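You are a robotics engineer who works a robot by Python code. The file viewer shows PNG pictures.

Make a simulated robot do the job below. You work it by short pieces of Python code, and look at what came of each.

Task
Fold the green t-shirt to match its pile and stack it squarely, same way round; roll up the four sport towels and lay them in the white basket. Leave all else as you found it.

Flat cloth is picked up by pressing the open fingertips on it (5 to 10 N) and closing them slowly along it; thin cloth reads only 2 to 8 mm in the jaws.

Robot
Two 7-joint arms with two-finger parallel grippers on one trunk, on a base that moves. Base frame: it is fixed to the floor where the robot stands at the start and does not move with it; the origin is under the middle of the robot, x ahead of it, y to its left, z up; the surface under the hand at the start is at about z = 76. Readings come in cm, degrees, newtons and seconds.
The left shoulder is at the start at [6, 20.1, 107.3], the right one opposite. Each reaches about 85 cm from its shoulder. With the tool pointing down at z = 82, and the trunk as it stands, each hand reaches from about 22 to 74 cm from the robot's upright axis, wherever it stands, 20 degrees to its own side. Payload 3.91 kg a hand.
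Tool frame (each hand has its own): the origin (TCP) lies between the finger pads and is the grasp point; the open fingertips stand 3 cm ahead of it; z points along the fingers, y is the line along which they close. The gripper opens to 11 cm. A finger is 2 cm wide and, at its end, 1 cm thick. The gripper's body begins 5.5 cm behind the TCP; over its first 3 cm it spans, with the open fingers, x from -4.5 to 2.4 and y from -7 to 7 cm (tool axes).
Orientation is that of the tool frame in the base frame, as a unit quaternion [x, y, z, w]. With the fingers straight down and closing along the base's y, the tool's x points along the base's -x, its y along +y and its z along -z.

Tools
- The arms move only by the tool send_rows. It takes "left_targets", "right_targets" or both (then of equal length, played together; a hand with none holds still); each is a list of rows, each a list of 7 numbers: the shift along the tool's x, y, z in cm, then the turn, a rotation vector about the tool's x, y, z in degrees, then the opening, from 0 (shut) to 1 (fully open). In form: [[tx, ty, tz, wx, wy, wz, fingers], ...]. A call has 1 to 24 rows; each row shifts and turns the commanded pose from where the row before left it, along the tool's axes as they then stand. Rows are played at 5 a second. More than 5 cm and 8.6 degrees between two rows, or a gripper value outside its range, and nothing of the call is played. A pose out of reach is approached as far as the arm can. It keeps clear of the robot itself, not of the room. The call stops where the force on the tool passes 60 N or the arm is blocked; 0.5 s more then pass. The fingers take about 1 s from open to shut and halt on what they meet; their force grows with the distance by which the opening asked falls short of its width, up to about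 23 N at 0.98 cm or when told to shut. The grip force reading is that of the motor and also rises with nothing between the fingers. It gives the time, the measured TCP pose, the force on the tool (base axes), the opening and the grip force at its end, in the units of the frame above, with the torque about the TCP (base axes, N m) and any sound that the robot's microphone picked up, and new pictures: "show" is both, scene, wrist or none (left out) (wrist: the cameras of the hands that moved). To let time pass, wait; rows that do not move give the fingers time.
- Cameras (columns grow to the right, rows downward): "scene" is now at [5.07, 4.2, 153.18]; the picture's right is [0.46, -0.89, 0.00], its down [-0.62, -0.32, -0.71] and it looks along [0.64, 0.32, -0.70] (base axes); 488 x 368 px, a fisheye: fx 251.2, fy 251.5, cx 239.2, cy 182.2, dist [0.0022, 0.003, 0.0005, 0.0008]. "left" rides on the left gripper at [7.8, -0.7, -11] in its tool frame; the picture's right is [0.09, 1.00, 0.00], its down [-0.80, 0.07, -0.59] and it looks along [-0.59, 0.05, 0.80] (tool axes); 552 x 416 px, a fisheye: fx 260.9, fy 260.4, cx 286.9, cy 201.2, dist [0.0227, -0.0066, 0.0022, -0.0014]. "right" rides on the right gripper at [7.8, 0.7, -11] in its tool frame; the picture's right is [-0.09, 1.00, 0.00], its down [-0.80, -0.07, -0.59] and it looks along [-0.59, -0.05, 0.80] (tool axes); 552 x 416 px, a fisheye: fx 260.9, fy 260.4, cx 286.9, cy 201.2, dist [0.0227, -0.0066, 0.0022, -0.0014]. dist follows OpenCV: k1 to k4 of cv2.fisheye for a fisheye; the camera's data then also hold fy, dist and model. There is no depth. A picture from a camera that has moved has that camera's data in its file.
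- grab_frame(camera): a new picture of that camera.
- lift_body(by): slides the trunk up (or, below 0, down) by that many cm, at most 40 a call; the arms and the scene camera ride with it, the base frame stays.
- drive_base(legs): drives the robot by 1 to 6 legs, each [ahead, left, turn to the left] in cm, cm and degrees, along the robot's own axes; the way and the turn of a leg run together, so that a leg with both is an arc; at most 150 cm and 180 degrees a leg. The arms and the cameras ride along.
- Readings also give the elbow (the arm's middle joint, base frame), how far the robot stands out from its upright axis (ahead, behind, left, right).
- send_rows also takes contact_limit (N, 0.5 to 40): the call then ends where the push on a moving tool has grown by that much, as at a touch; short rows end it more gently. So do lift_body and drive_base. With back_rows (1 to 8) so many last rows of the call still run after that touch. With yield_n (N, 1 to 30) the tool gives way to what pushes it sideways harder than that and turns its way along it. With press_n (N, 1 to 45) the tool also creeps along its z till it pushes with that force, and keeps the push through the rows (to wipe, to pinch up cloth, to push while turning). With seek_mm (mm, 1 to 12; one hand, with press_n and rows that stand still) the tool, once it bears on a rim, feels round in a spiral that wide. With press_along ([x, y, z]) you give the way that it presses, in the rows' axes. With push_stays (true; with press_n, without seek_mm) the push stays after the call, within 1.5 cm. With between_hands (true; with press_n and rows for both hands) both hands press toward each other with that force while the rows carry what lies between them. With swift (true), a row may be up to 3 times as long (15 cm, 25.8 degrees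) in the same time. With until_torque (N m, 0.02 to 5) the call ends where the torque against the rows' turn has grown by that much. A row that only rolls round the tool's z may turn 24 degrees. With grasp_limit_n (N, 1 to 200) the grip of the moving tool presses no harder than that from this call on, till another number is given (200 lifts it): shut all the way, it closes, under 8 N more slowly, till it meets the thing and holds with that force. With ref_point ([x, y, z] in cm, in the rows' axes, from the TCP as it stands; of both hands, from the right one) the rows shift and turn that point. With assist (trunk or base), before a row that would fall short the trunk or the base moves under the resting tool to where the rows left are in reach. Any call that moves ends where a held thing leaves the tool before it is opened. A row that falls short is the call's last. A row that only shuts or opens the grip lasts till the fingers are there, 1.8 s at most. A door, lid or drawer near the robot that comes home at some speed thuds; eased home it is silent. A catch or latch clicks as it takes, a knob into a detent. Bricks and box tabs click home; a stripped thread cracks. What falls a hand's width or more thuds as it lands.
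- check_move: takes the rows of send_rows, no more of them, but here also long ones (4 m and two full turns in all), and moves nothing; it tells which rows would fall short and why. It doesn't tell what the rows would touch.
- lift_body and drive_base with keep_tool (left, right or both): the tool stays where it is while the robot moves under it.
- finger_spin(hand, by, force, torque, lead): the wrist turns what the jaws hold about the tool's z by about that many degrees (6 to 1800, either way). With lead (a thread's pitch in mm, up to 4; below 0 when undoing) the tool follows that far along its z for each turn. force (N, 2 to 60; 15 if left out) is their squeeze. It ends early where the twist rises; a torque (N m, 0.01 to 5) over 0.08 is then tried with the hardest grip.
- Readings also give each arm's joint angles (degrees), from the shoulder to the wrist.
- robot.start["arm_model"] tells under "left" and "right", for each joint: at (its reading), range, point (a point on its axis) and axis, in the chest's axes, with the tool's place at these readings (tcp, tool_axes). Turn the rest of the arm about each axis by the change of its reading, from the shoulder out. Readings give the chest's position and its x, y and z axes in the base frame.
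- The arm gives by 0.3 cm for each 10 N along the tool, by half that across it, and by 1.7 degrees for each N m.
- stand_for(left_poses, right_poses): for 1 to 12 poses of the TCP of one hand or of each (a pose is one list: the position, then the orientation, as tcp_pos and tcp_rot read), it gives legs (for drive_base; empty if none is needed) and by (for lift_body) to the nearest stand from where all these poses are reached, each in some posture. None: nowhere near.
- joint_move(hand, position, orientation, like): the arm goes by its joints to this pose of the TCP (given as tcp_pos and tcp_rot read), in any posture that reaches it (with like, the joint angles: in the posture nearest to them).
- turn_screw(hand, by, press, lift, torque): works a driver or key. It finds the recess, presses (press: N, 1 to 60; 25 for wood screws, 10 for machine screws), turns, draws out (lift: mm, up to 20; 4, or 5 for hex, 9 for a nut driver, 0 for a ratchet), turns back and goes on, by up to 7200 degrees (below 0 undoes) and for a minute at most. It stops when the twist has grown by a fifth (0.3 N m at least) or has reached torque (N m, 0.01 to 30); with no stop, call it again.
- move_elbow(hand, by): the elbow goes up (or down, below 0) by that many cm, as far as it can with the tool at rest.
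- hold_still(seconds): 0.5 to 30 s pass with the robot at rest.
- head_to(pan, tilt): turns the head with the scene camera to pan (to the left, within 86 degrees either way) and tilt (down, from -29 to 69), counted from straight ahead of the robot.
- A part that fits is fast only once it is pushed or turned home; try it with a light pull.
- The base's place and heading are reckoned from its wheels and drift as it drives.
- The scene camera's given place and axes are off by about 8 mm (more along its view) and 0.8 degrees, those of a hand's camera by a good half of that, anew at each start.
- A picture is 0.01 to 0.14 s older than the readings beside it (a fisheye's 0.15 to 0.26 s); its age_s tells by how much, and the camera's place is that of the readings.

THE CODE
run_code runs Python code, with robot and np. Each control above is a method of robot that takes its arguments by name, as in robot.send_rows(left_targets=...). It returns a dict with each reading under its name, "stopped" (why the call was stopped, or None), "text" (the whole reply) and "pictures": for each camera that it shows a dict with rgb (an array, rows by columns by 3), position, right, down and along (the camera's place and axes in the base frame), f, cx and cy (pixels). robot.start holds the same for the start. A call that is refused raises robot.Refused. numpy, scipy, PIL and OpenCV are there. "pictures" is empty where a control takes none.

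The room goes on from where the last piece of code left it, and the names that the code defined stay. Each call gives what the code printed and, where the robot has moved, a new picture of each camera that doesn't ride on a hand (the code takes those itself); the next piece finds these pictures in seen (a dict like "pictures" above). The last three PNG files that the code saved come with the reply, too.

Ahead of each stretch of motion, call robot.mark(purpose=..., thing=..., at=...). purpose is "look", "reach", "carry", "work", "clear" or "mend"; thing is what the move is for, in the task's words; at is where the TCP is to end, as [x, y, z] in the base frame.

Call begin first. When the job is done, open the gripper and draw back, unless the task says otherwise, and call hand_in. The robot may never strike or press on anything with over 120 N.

Request:
begin()

```text
The code runs in /workdir/runs/start0.
time: 0.0
left_tcp_pos: [27.84, 39.07, 129.98]
left_tcp_rot: [0.0, 1.0, 0.0, -0.001]
left_wrist_force: [0.0, 0.0, 0.0]
left_wrist_torque: [0.0, 0.0, 0.0]
left_opening: 11.01
left_grasp_force: 0.0
left_joint angles: [26.2, -10.7, 13.6, 74.0, -18.3, 110.9, -20.1]
left_elbow: [0.4, 28.9, 139.5]
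right_tcp_pos: [30.56, 4.86, 132.72]
right_tcp_rot: [0.0, 1.0, 0.0, -0.002]
right_wrist_force: [0.0, 0.0, 0.0]
right_wrist_torque: [0.0, 0.0, 0.0]
right_opening: 11.01
right_grasp_force: 0.1
right_joint angles: [-61.3, 27.0, -6.1, 54.8, -9.2, 114.8, 52.8]
right_elbow: [13.4, -17.8, 140.2]
trunk travel left (down, up): [-51.7, 7.3]
robot x, y, heading: [-0.29, -0.3, -0.2]
stands out: [36.0, 29.0, 46.0, 30.0]
chest position: [0.09, 0.1, 107.28]
chest axes: [[1.0, 0.0, -0.0009], [0.0, 1.0, -0.0009], [0.0009, 0.0009, 1.0]]
head pan, tilt: [27.1, 44.4]
at 0 s; pictures: scene
```

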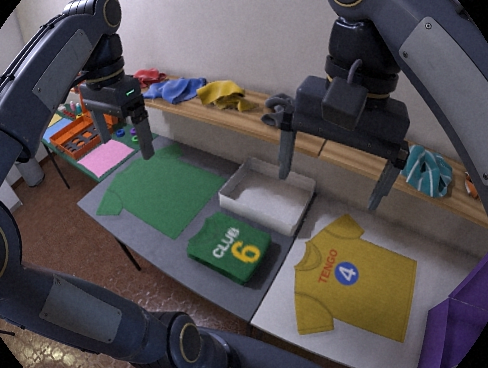

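```python
import numpy as np, cv2
from PIL import Image
print(robot.start.keys())
print(robot.start['arm_model'])
def save(p,name,s=2):
    im=Image.fromarray(p['rgb'])
    im=im.resize((im.width*s,im.height*s),Image.LANCZOS); im.save(name)
P={}
for c in ['scene','left','right']:
    r=robot.grab_frame(camera=c)
    print(r.keys())
    p=r['pictures'][c]; P[c]=p
    print({k:v for k,v in p.items() if k!='rgb'})
    save(p,c+'0.png',2 if c!='scene' else 3)
```

```text
dict_keys(['stopped', 'text', 'time', 'left_tcp_pos', 'left_tcp_rot', 'left_wrist_force', 'left_wrist_torque', 'left_opening', 'left_grasp_force', 'left_joint angles', 'left_elbow', 'right_tcp_pos', 'right_tcp_rot', 'right_wrist_force', 'right_wrist_torque', 'right_opening', 'right_grasp_force', 'right_joint angles', 'right_elbow', 'trunk travel left (down, up)', 'robot x, y, heading', 'stands out', 'chest position', 'chest axes', 'head pan, tilt', 'pictures', 'arm_model'])
{'left': {'at': [26.21, -10.72, 13.62, 73.99, -18.3, 110.88, -20.08], 'range': [[-129.0, 129.0], [-84.0, 118.0], [-147.0, 147.0], [2.0, 152.0], [-164.0, 164.0], [-115.0, 115.0], [-172.0, 172.0]], 'point': [[5.92, 14.54, -15.08], [5.91, 20.04, 0.05], [4.21, 22.67, 9.69], [0.24, 28.79, 32.2], [9.0, 32.0, 35.76], [27.61, 38.81, 43.34], [27.61, 38.82, 36.34]], 'axis': [[-0.0008, 0.342, 0.9397], [-0.4415, 0.843, -0.3072], [0.1677, -0.2589, -0.9513], [-0.2214, 0.9304, -0.2922], [-0.8772, -0.3209, -0.3572], [-0.344, 0.939, 0.0012], [-0.0004, -0.0014, 1.0]], 'slides': [False, False, False, False, False, False, False], 'tcp': [27.62, 38.83, 22.84], 'tool_axes': [[-1.0, -0.0008, -0.0004], [-0.0008, 1.0, 0.0014], [0.0004, 0.0014, -1.0]]}, 'right': {'at': [-61.31, 26.96, -6.06, 54.81, -9.2, 114.8, 52.82], 'range': [[-129.0, 129.0], [-84.0, 118.0], [-147.0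, 147.0], [2.0, 152.0], [-164.0, 164.0], [-115.0, 115.0], [-172.0, 172.0]], 'point': [[5.92, -14.71, -15.1], [5.91, -20.24, 0.01], [8.11, -19.56, 9.88], [13.24, -17.97, 32.93], [18.71, -10.75, 37.12], [30.35, 4.59, 46.03], [30.34, 4.6, 39.03]], 'axis': [[0.0008, 0.3438, -0.9391], [-0.8774, 0.4509, 0.1643], [0.2169, 0.0671, 0.9739], [-0.8272, 0.5423, 0.1468], [0.5486, 0.7231, 0.4198], [-0.7972, 0.6038, 0.0018], [-0.0012, 0.0014, -1.0]], 'slides': [False, False, False, False, False, False, False], 'tcp': [30.33, 4.62, 25.53], 'tool_axes': [[-1.0, -0.0006, 0.0012], [-0.0006, 1.0, 0.0014], [-0.0012, 0.0014, -1.0]]}}
dict_keys(['stopped', 'text', 'taken', 'pictures'])
{'position': array([  5.07,   4.2 , 153.18]), 'right': array([ 4.557e-01, -8.902e-01,  4.000e-04]), 'down': array([-0.6237, -0.3196, -0.7133]), 'along': array([ 0.6351,  0.3248, -0.7008]), 'f': 251.2, 'cx': 239.2, 'cy': 182.2, 'fy': 251.5, 'dist': array([0.0022, 0.003 , 0.0005, 0.0008]), 'model': 'fisheye', 'age_s': 0.216}
dict_keys(['stopped', 'text', 'taken', 'pictures'])
{'position': array([ 20.01,  38.36, 141.  ]), 'right': array([-8.860e-02,  9.961e-01, -9.000e-04]), 'down': array([0.8029, 0.072 , 0.5917]), 'along': array([ 0.5894,  0.0517, -0.8062]), 'f': 260.9, 'cx': 286.9, 'cy': 201.2, 'fy': 260.4, 'dist': array([ 0.0227, -0.0066,  0.0022, -0.0014]), 'model': 'fisheye', 'age_s': 0.196}
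dict_keys(['stopped', 'text', 'taken', 'pictures'])
{'position': array([ 22.8 ,   5.54, 143.65]), 'right': array([ 0.0874,  0.9962, -0.0014]), 'down': array([ 0.8039, -0.0696,  0.5907]), 'along': array([ 0.5884, -0.0528, -0.8069]), 'f': 260.9, 'cx': 286.9, 'cy': 201.2, 'fy': 260.4, 'dist': array([ 0.0227, -0.0066,  0.0022, -0.0014]), 'model': 'fisheye', 'age_s': 0.193}
at 0 s; pictures: scene0.png, left0.png, right0.png
```

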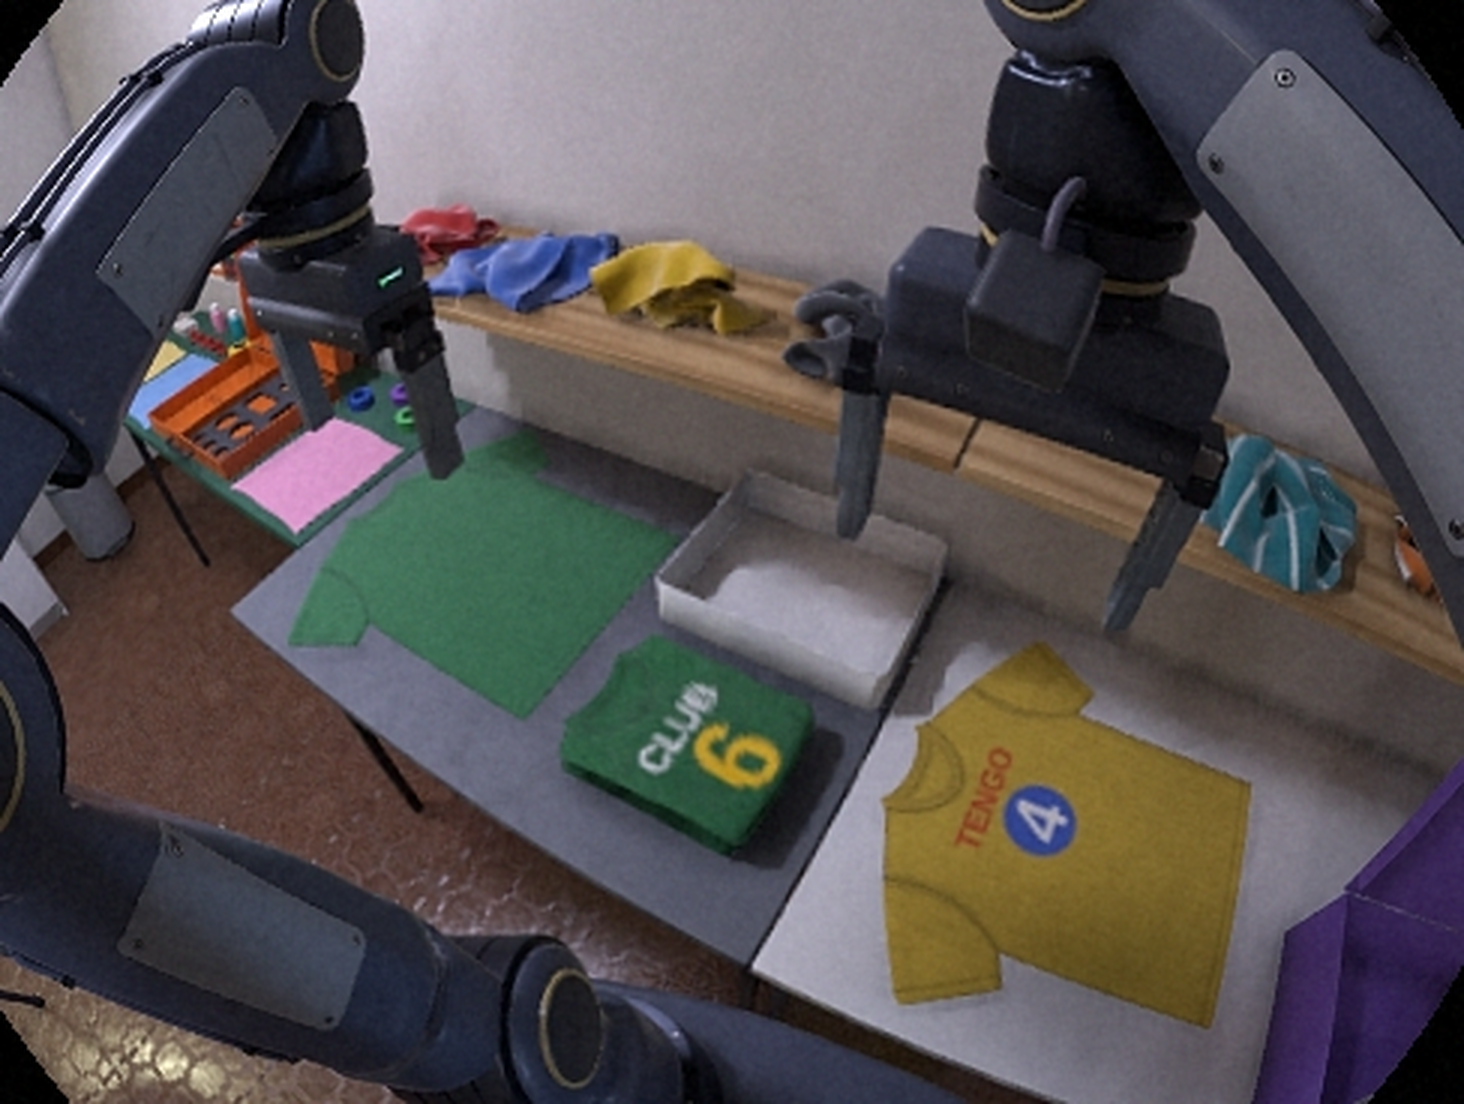

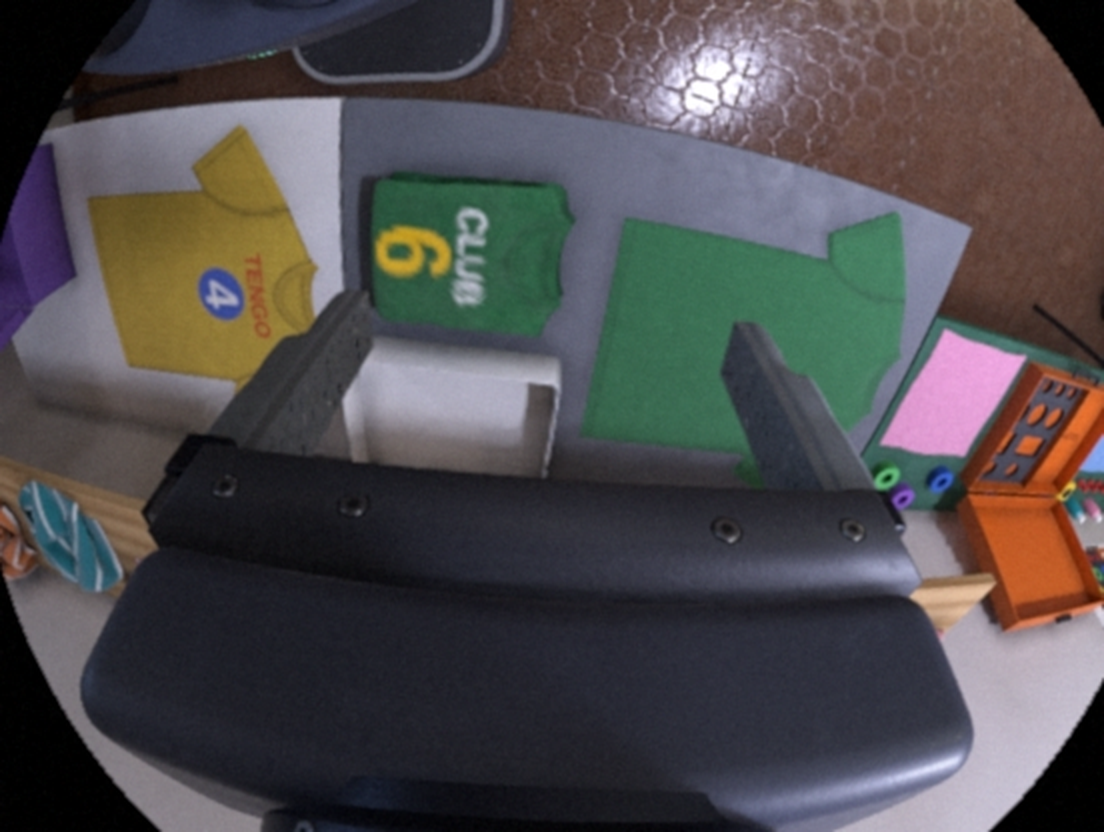

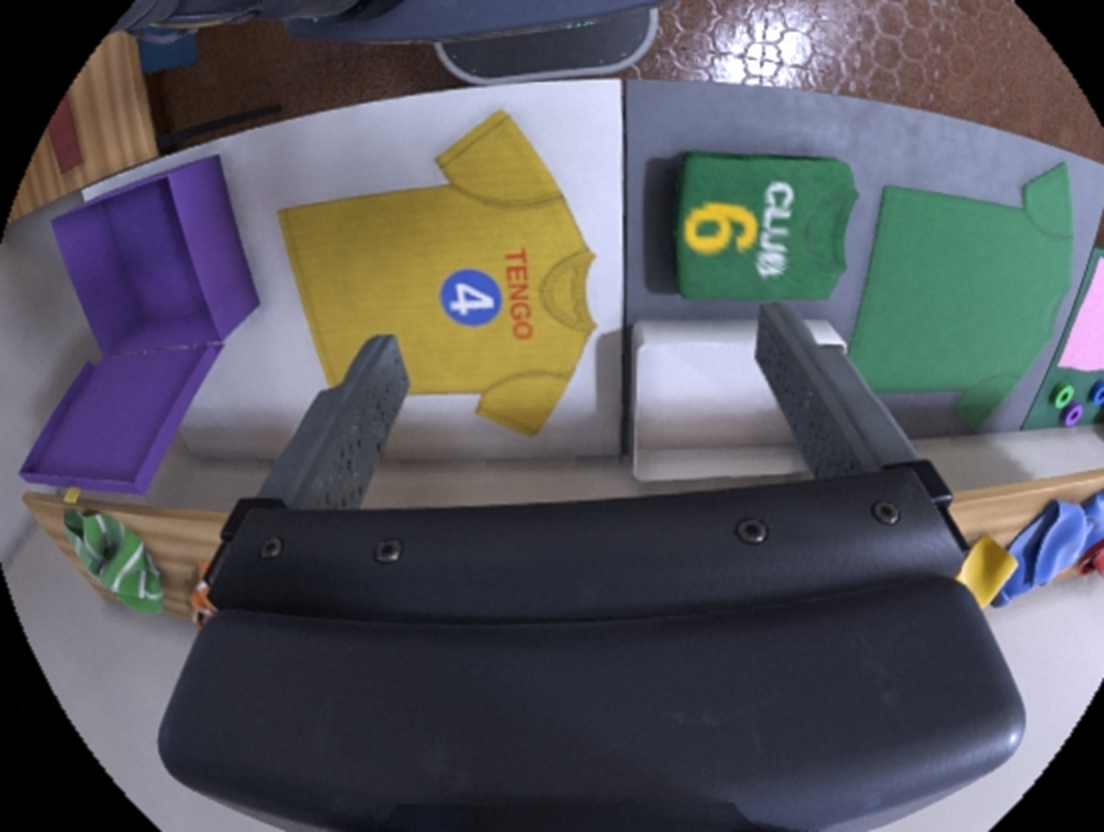

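```python
from scipy.spatial.transform import Rotation as Rot
from PIL import ImageDraw
def proj(p,X):
    X=np.asarray(X,float); d=X-p['position']
    x=d@p['right']; y=d@p['down']; z=d@p['along']
    r=np.hypot(x,y)+1e-9; th=np.arctan2(r,z); k=p['dist']
    td=th*(1+k[0]*th**2+k[1]*th**4+k[2]*th**6+k[3]*th**8)
    return np.stack([p['cx']+p['f']*td*x/r,p['cy']+p['fy']*td*y/r],-1)
def ray(p,u,v):
    a=(u-p['cx'])/p['f']; b=(v-p['cy'])/p['fy']; td=np.hypot(a,b)+1e-12; th=td; k=p['dist']
    for i in range(20): th=td/(1+k[0]*th**2+k[1]*th**4+k[2]*th**6+k[3]*th**8)
    d=np.sin(th)*(a/td*p['right']+b/td*p['down'])+np.cos(th)*p['along']
    return d/np.linalg.norm(d)
def onz(p,u,v,z):
    d=ray(p,u,v); return p['position']+d*(z-p['position'][2])/d[2]
def tri(*obs):
    A=np.zeros((3,3)); b=np.zeros(3)
    for p,u,v in obs:
        d=ray(p,u,v); M=np.eye(3)-np.outer(d,d); A+=M; b+=M@p['position']
    X=np.linalg.solve(A,b)
    return X,[float(np.linalg.norm(np.cross(X-p['position'],ray(p,u,v)))) for p,u,v in obs]
def ortho(p,z,xr,yr,s=8,grid=10,name=None):
    # up = +x, left = +y
    xs=np.arange(xr[1],xr[0],-1/s); ys=np.arange(yr[1],yr[0],-1/s)
    Y,X=np.meshgrid(ys,xs); W=np.stack([X,Y,np.full_like(X,z)],-1)
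    uv=proj(p,W).astype(np.float32)
    im=cv2.remap(p['rgb'],uv[...,0],uv[...,1],cv2.INTER_CUBIC)
    I=Image.fromarray(im)
    if grid:
        D=ImageDraw.Draw(I,'RGBA')
        for x in range(int(np.ceil(xr[0]/grid))*grid,int(xr[1])+1,grid):
            r=(xr[1]-x)*s; D.line([(0,r),(I.width,r)],fill=(255,255,255,70)); D.text((2,r+1),str(x),fill=(255,255,0,255))
        for y in range(int(np.ceil(yr[0]/grid))*grid,int(yr[1])+1,grid):
            c=(yr[1]-y)*s; D.line([(c,0),(c,I.height)],fill=(255,255,255,70)); D.text((c+2,2),str(y),fill=(0,255,255,255))
    if name: I.save(name)
    return I
for c in P: ortho(P[c],76,(15,115),(-50,110),8,10,c+'_o.png')
```

```text
at 0 s; pictures: scene_o.png, left_o.png, right_o.png
```

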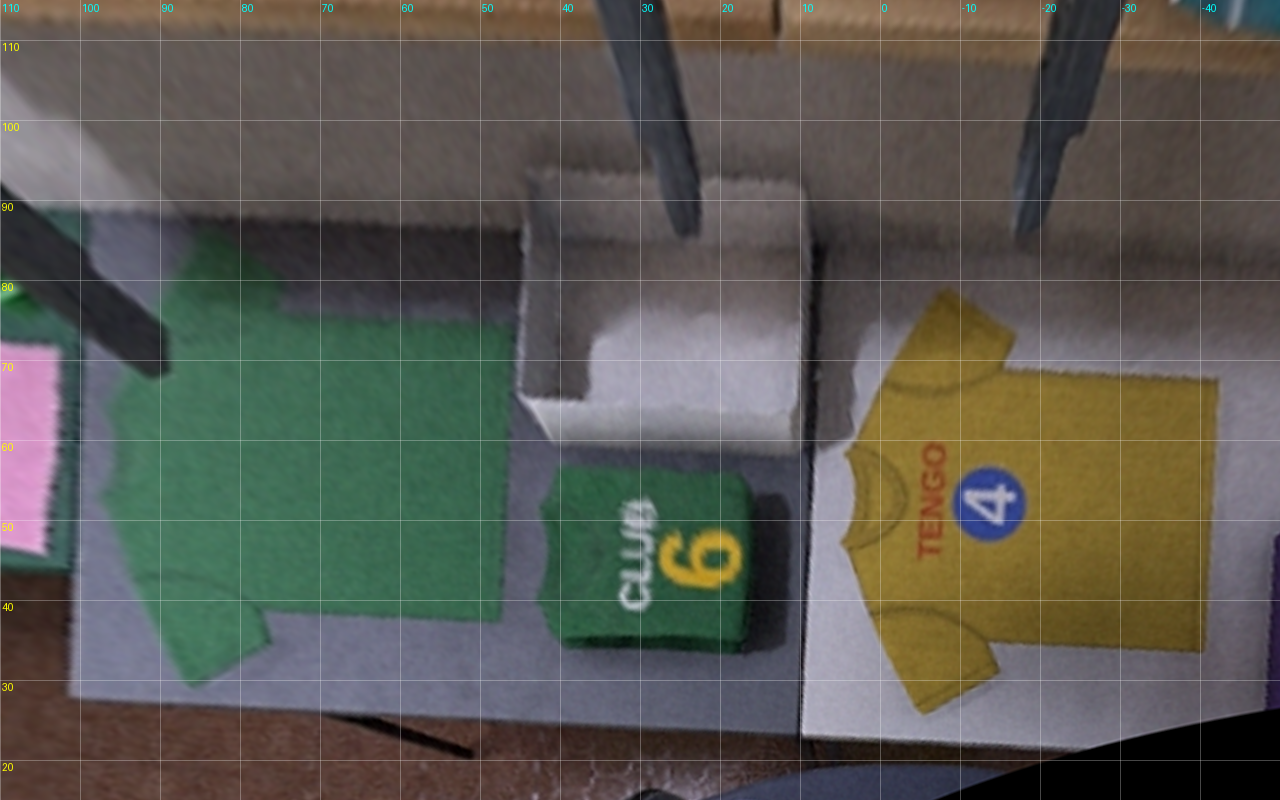

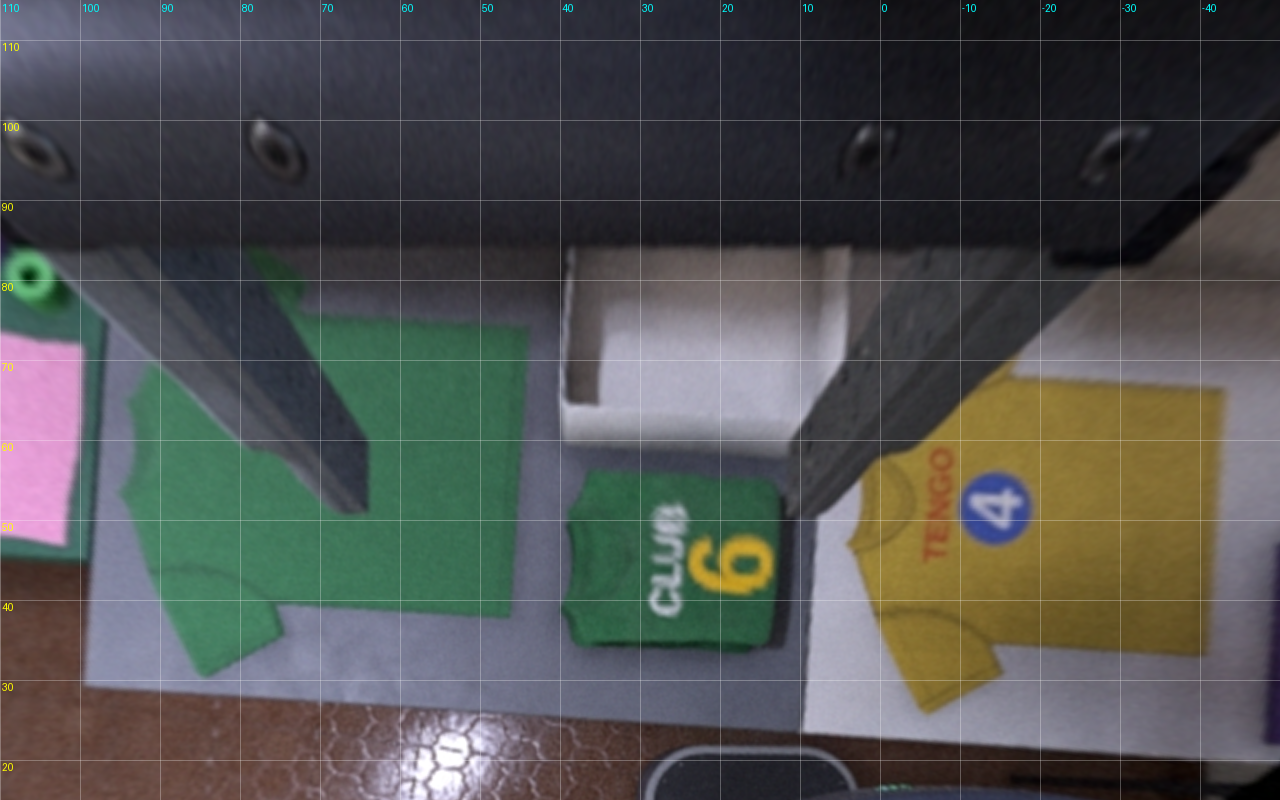

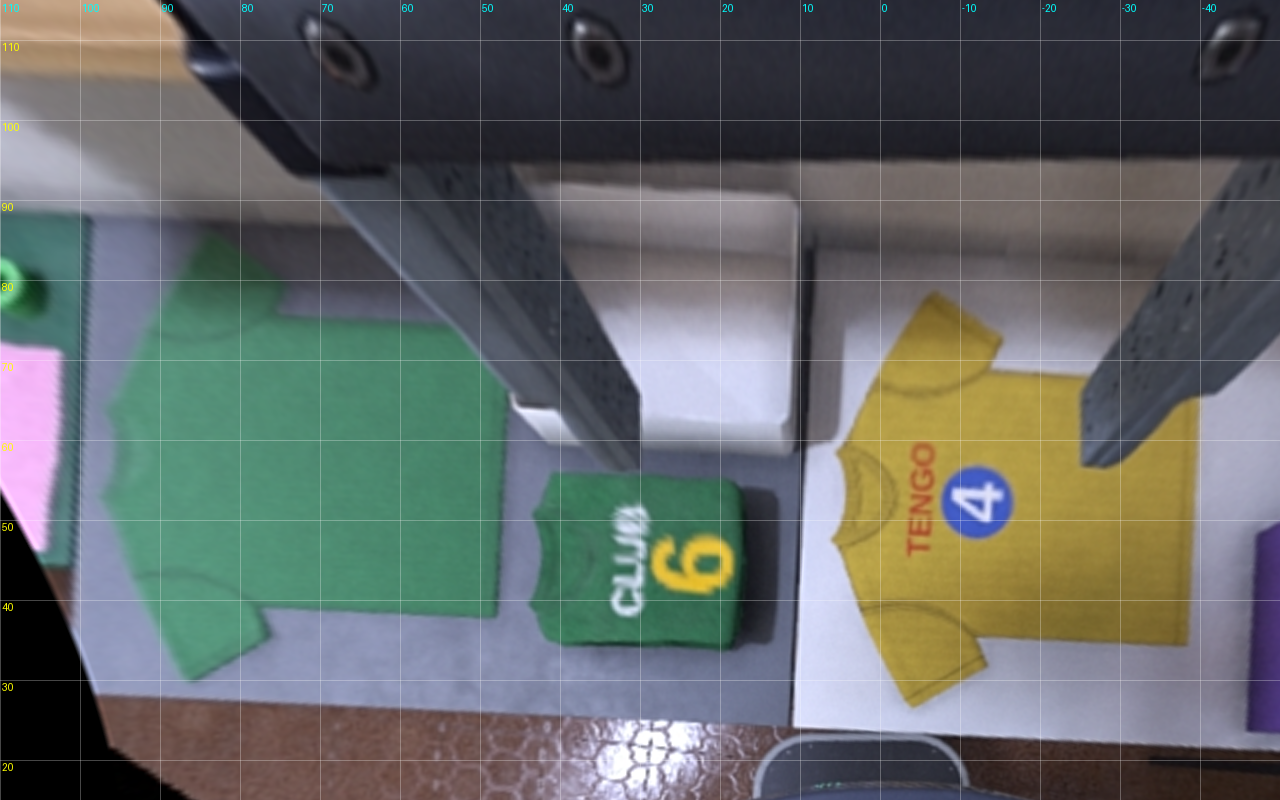

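```python
robot.mark(purpose="look",thing="the sport towels on the shelf",at=[30.56,4.86,132.72])
r=robot.head_to(pan=-25,tilt=35); S1=r['pictures']['scene']; save(S1,'s1.png',3)
r=robot.head_to(pan=42,tilt=35); S2=r['pictures']['scene']; save(S2,'s2.png',3)
print(r['text'])
```

```text
time: 3.4
left_tcp_pos: [27.85, 39.09, 130.01]
left_tcp_rot: [0.0, 1.0, -0.001, -0.001]
left_wrist_force: [0.0, -0.1, -0.1]
left_wrist_torque: [0.01, 0.0, 0.0]
left_opening: 11.01
left_grasp_force: 0.2
left_joint angles: [26.2, -10.6, 13.6, 73.9, -18.3, 111.0, -20.1]
left_elbow: [0.4, 28.9, 139.5]
right_tcp_pos: [30.57, 4.89, 132.7]
right_tcp_rot: [0.0, 1.0, -0.001, -0.002]
right_wrist_force: [0.1, 0.0, 0.2]
right_wrist_torque: [0.0, 0.02, 0.0]
right_opening: 11.01
right_grasp_force: 0.1
right_joint angles: [-61.3, 27.1, -6.1, 54.7, -9.2, 114.9, 52.8]
right_elbow: [13.4, -17.8, 140.2]
trunk travel left (down, up): [-51.7, 7.3]
robot x, y, heading: [-0.29, -0.3, -0.2]
stands out: [36.0, 29.0, 46.0, 30.0]
chest position: [0.09, 0.1, 107.28]
chest axes: [[1.0, 0.0, -0.0009], [0.0, 1.0, -0.0009], [0.0009, 0.0009, 1.0]]
head pan, tilt: [41.9, 35.0]
at 3 s; pictures: scene, s1.png, s2.png
```

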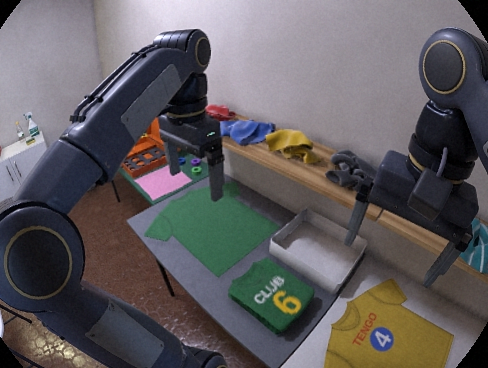

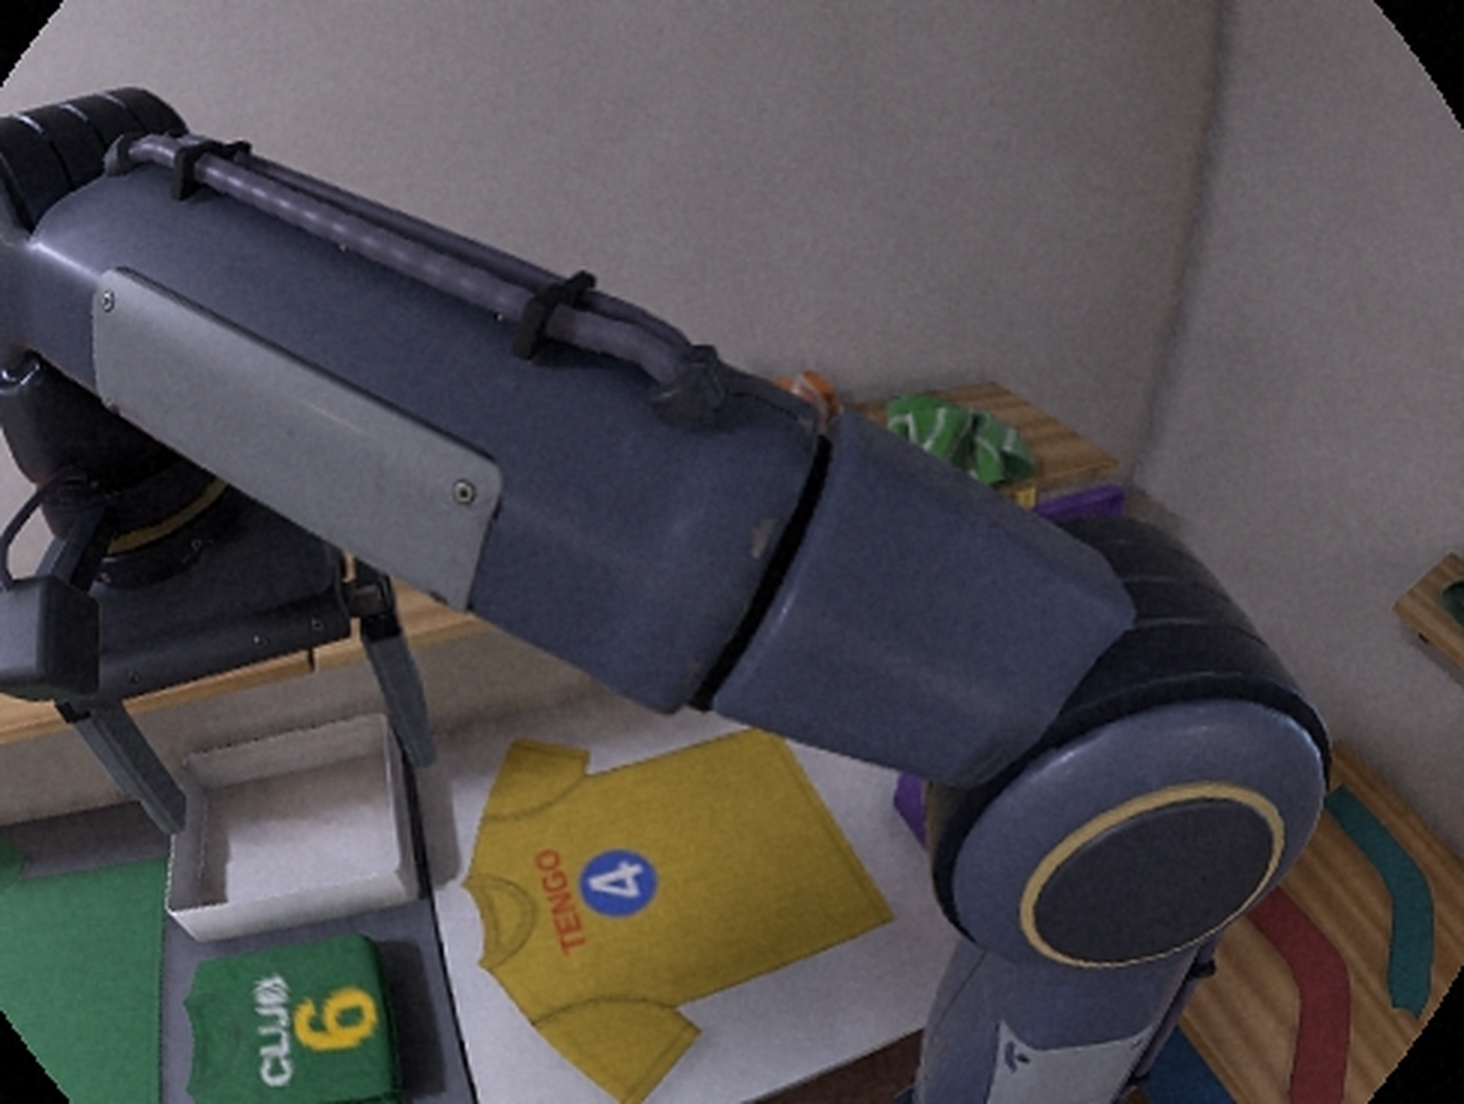

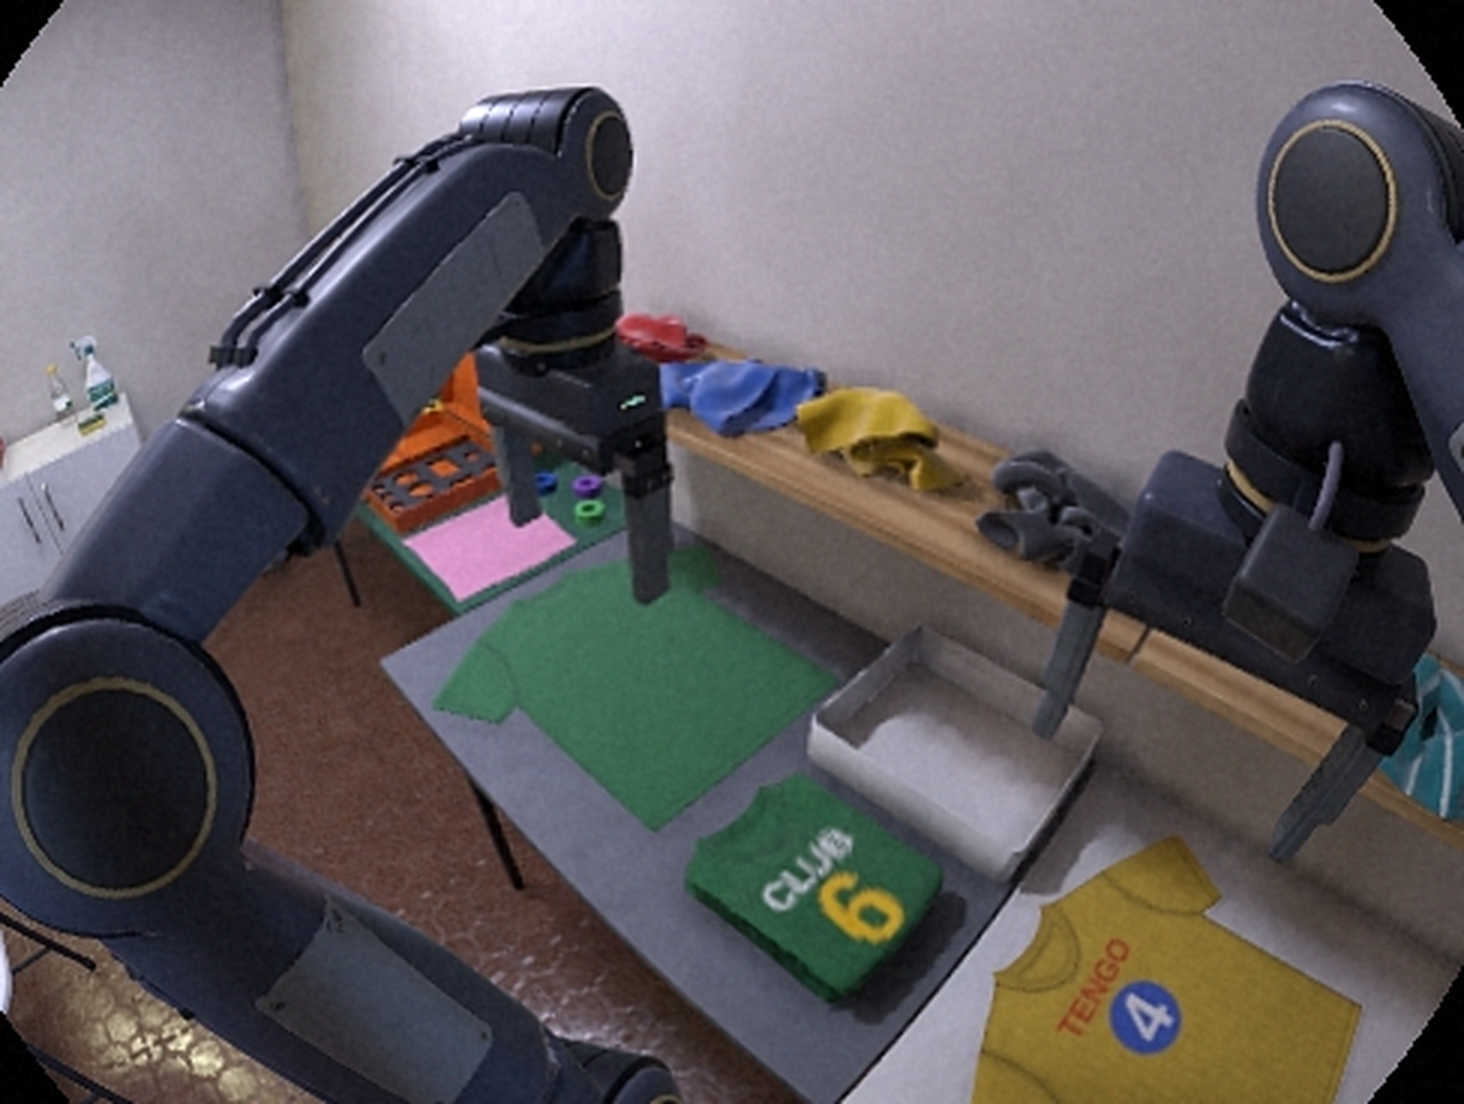

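```python
def crop(p,box,s=6,name=None,grid=20):
    im=Image.fromarray(p['rgb']).crop(box); im=im.resize((im.width*s,im.height*s),Image.BICUBIC)
    D=ImageDraw.Draw(im,'RGBA')
    if grid:
        for u in range(int(np.ceil(box[0]/grid))*grid,box[2],grid):
            c=(u-box[0]+.5)*s; D.line([(c,0),(c,im.height)],fill=(255,255,255,50)); D.text((c+2,2),str(u),fill=(0,255,255,255))
        for v in range(int(np.ceil(box[1]/grid))*grid,box[3],grid):
            c=(v-box[1]+.5)*s; D.line([(0,c),(im.width,c)],fill=(255,255,255,50)); D.text((2,c+2),str(v),fill=(255,255,0,255))
    if name: im.save(name)
    return im
def side(ims,name):
    W=sum(i.width for i in ims); H=max(i.height for i in ims); I=Image.new('RGB',(W,H)); x=0
    for i in ims: I.paste(i,(x,0)); x+=i.width
    I.save(name)
for z in (100,):
    ims=[ortho(P[c],z,(55,100),(-80,120),7,10) for c in P]+[ortho(S2,z,(55,100),(-80,120),7,10)]
    I=Image.new('RGB',(ims[0].width,sum(i.height for i in ims)))
    for k,i in enumerate(ims): I.paste(i,(0,k*i.height))
    I.save('sh.png')
ims=[ortho(P[c],80,(25,95),(5,50),10,5) for c in P]
side(ims,'pile.png')
```

```text
at 3 s; pictures: sh.png, pile.png
```

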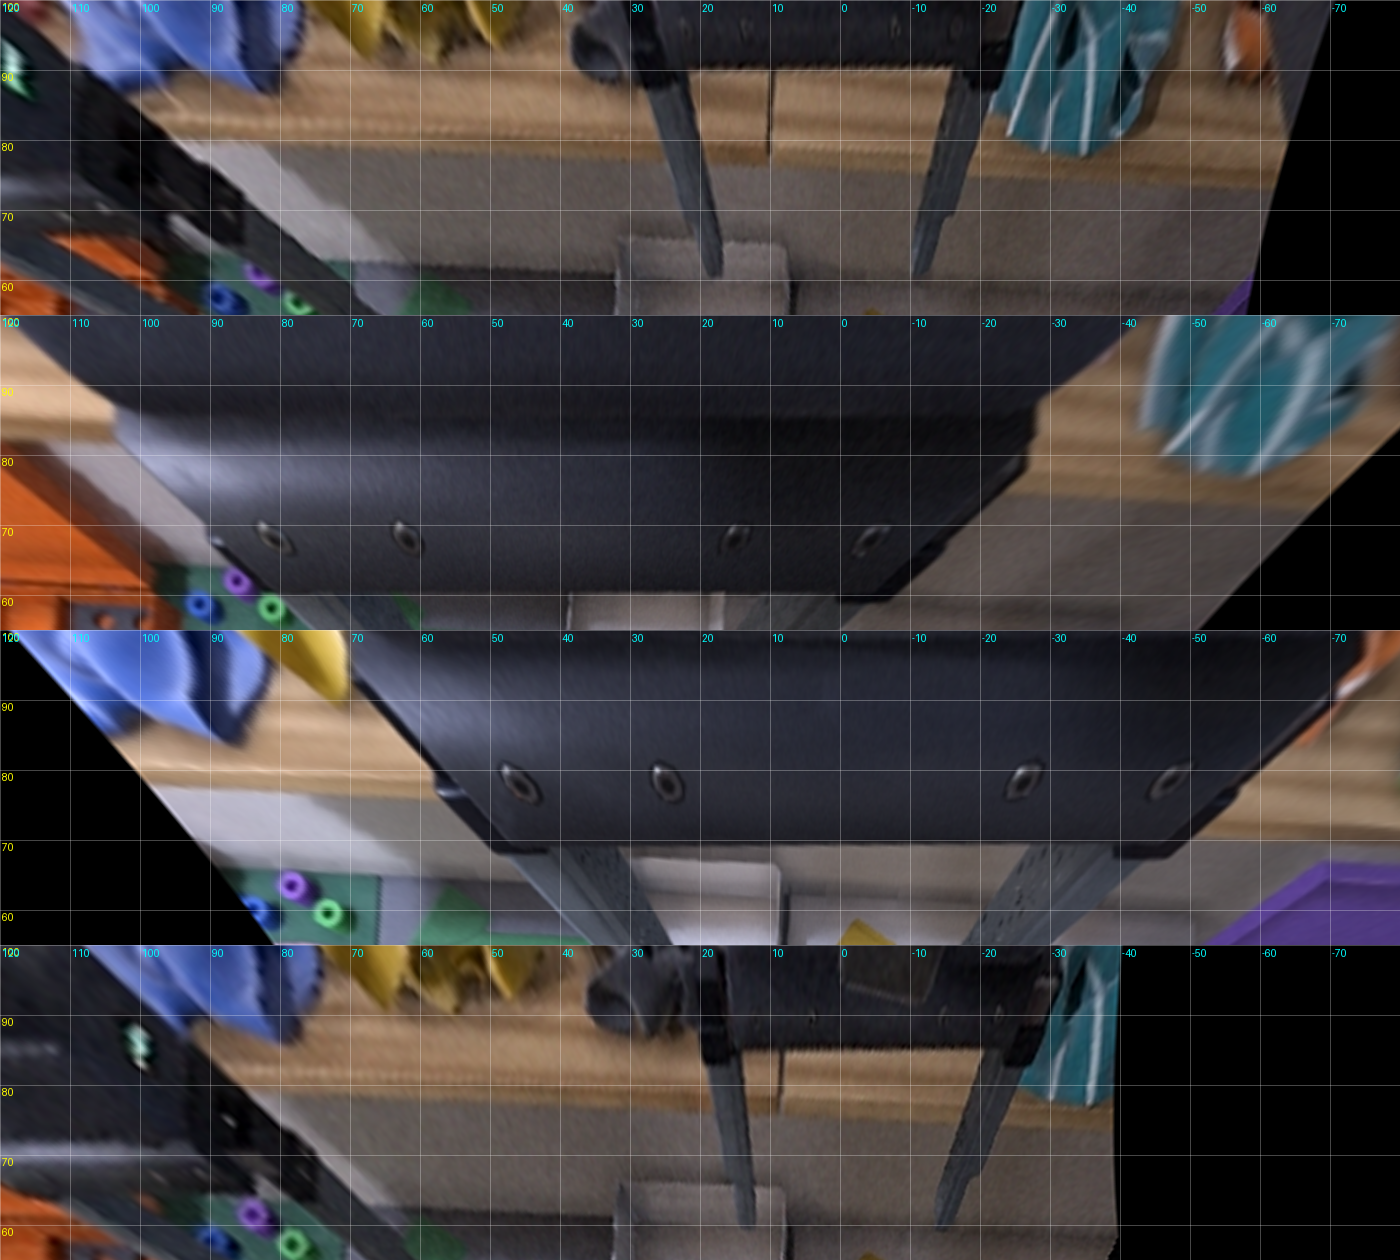

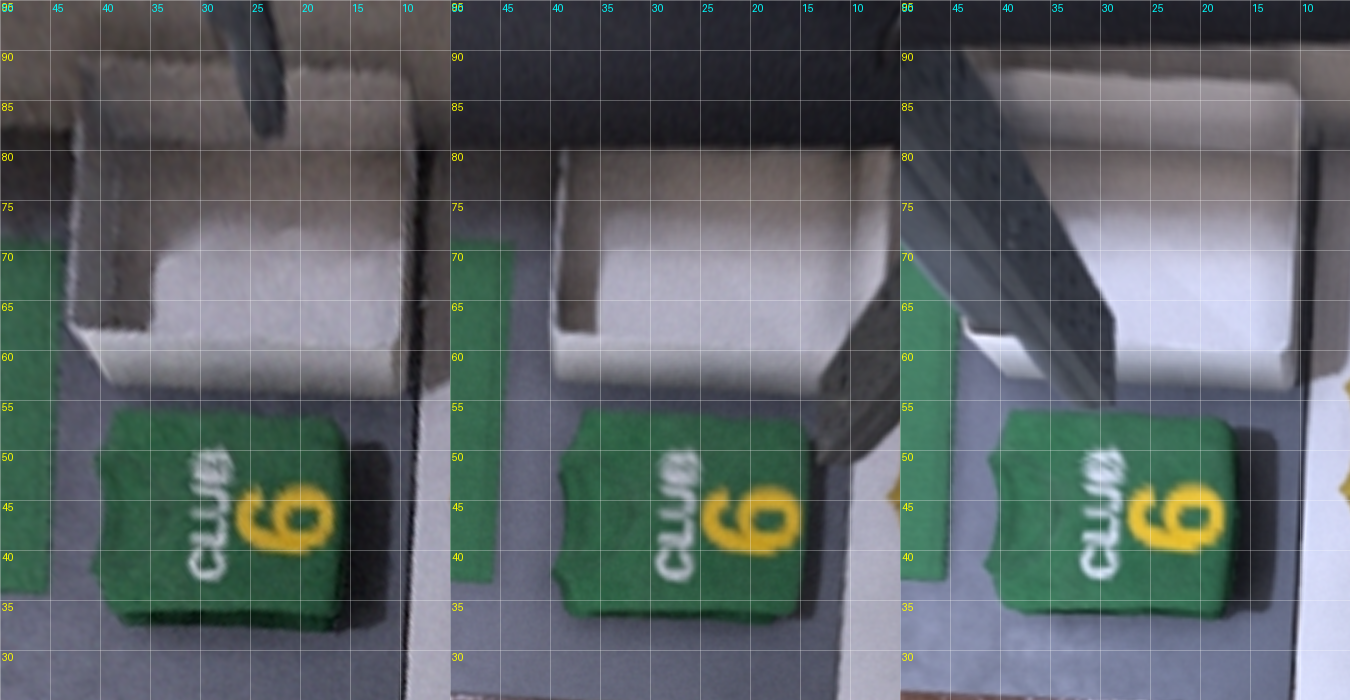

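```python
print(onz(S2,31,322,0),onz(S2,3,325,45),onz(S2,25,367,0), onz(S2,173,296,0), onz(S2,119,201,0))
AM=robot.start['arm_model']
def fk(hand,q,chest=(0.09,0.1,107.28),R0=np.eye(3)):
    m=AM[hand]; R=np.eye(3); t=np.zeros(3); pts=[]; axs=[]
    for i in range(7):
        p=np.array(m['point'][i]); a=np.array(m['axis'][i]); a=a/np.linalg.norm(a)
        pts.append(R@p+t); axs.append(R@a)
        Ri=Rot.from_rotvec(a*np.radians(q[i]-m['at'][i])).as_matrix()
        t=R@(p-Ri@p)+t; R=R@Ri
    tcp=R@np.array(m['tcp'])+t; T=R@np.array(m['tool_axes']).T
    c=np.array(chest)
    return R0@tcp+c,R0@T,np.array(pts)@R0.T+c,np.array(axs)@R0.T
print(fk('left',r['left_joint angles']))
print(fk('right',r['right_joint angles'])[:3])
import inspect
print([m for m in dir(robot) if not m.startswith('_')])
```

```text
[-69.19306797 148.1475837    0.        ] [-67.54521655 116.33030519  45.        ] [-87.8543851  116.68496025   0.        ] [3.60204001e+01 9.64262957e+01 2.84217094e-14] [ 59.04693572 223.99136071   0.        ]
(array([ 27.72863145,  38.94311708, 130.10600029]), array([[-9.99998494e-01, -4.35262978e-04, -1.90183745e-03],
       [-4.35909224e-04,  1.00000120e+00,  4.47945655e-05],
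       [ 1.90293649e-03,  4.59424533e-05, -9.99999251e-01]]), array([[  6.01      ,  14.64      ,  92.2       ],
       [  5.99999893,  20.13999953, 107.33000017],
       [  4.31857302,  22.78027611, 116.97044863],
       [  0.3919296 ,  28.92427229, 139.48151663],
       [  9.15317373,  32.13639022, 143.03654121],
       [ 27.76582234,  38.95090042, 150.60597727],
       [ 27.74970949,  38.95141403, 143.60598869]]), array([[-7.99999708e-04,  3.41999875e-01,  9.39699657e-01],
       [-4.41355956e-01,  8.43096430e-01, -3.07234973e-01],
       [ 1.65857276e-01, -2.59897933e-01, -9.51285671e-01],
       [-2.21478392e-01,  9.30197919e-01, -2.92710015e-01],
       [-8.77303543e-01, -3.21104750e-01, -3.56693472e-01],
       [-3.43974588e-01,  9.38978682e-01,  7.19244763e-04],
       [ 1.90183543e-03, -4.47945180e-05,  9.99998191e-01]]))
(array([ 30.45187634,   4.74617839, 132.77933571]), array([[-9.99998166e-01, -2.27789836e-04, -2.32642503e-03],
       [-2.24486179e-04,  1.00000089e+00, -6.97164144e-04],
       [ 2.32742018e-03, -6.97355700e-04, -9.99998751e-01]]), array([[  6.01      , -14.61      ,  92.18      ],
       [  6.00000028, -20.14000047, 107.28999983],
       [  8.21130133, -19.43832433, 117.15595636],
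       [ 13.36769419, -17.7977022 , 140.1965178 ],
       [ 18.84322208, -10.57870029, 144.38101368],
       [ 30.49496751,   4.75917142, 153.27931801],
       [ 30.47708268,   4.75449242, 146.27932814]]))
['Refused', 'start']
at 3 s; pictures: none, as the robot has not moved
```

```python
robot.mark(purpose="reach",thing="green t-shirt",at=[36,106,130])
r=robot.drive_base(legs=[[4,67,-2.5]])
r=robot.head_to(pan=0,tilt=48)
print(r['text'])
def grab(c): return robot.grab_frame(camera=c)['pictures'][c]
P1={c:grab(c) for c in ['scene','left','right']}
save(P1['scene'],'a.png',3); save(P1['left'],'b.png',2); save(P1['right'],'c.png',2)
```

```text
time: 8.6
left_tcp_pos: [33.5, 104.33, 130.01]
left_tcp_rot: [0.01, 1.0, -0.001, -0.001]
left_wrist_force: [0.2, 0.1, 0.1]
left_wrist_torque: [-0.02, 0.02, 0.0]
left_opening: 11.01
left_grasp_force: 0.2
left_joint angles: [26.2, -10.6, 13.6, 73.9, -18.3, 111.0, -20.1]
left_elbow: [5.8, 94.8, 139.5]
right_tcp_pos: [35.44, 70.08, 132.7]
right_tcp_rot: [0.011, 1.0, -0.001, -0.002]
right_wrist_force: [0.3, 0.1, 0.1]
right_wrist_torque: [-0.01, 0.03, 0.0]
right_opening: 11.01
right_grasp_force: 0.1
right_joint angles: [-61.3, 27.0, -6.1, 54.7, -9.2, 114.9, 52.8]
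right_elbow: [17.8, 47.8, 140.2]
trunk travel left (down, up): [-51.7, 7.3]
robot x, y, heading: [4.87, 65.75, -1.3]
stands out: [36.0, 29.0, 46.0, 30.0]
chest position: [4.87, 65.97, 107.28]
chest axes: [[0.9997, -0.0225, -0.0009], [0.0225, 0.9997, -0.0009], [0.0009, 0.0009, 1.0]]
head pan, tilt: [0.1, 47.9]
at 9 s; pictures: scene, a.png, b.png, c.png
```

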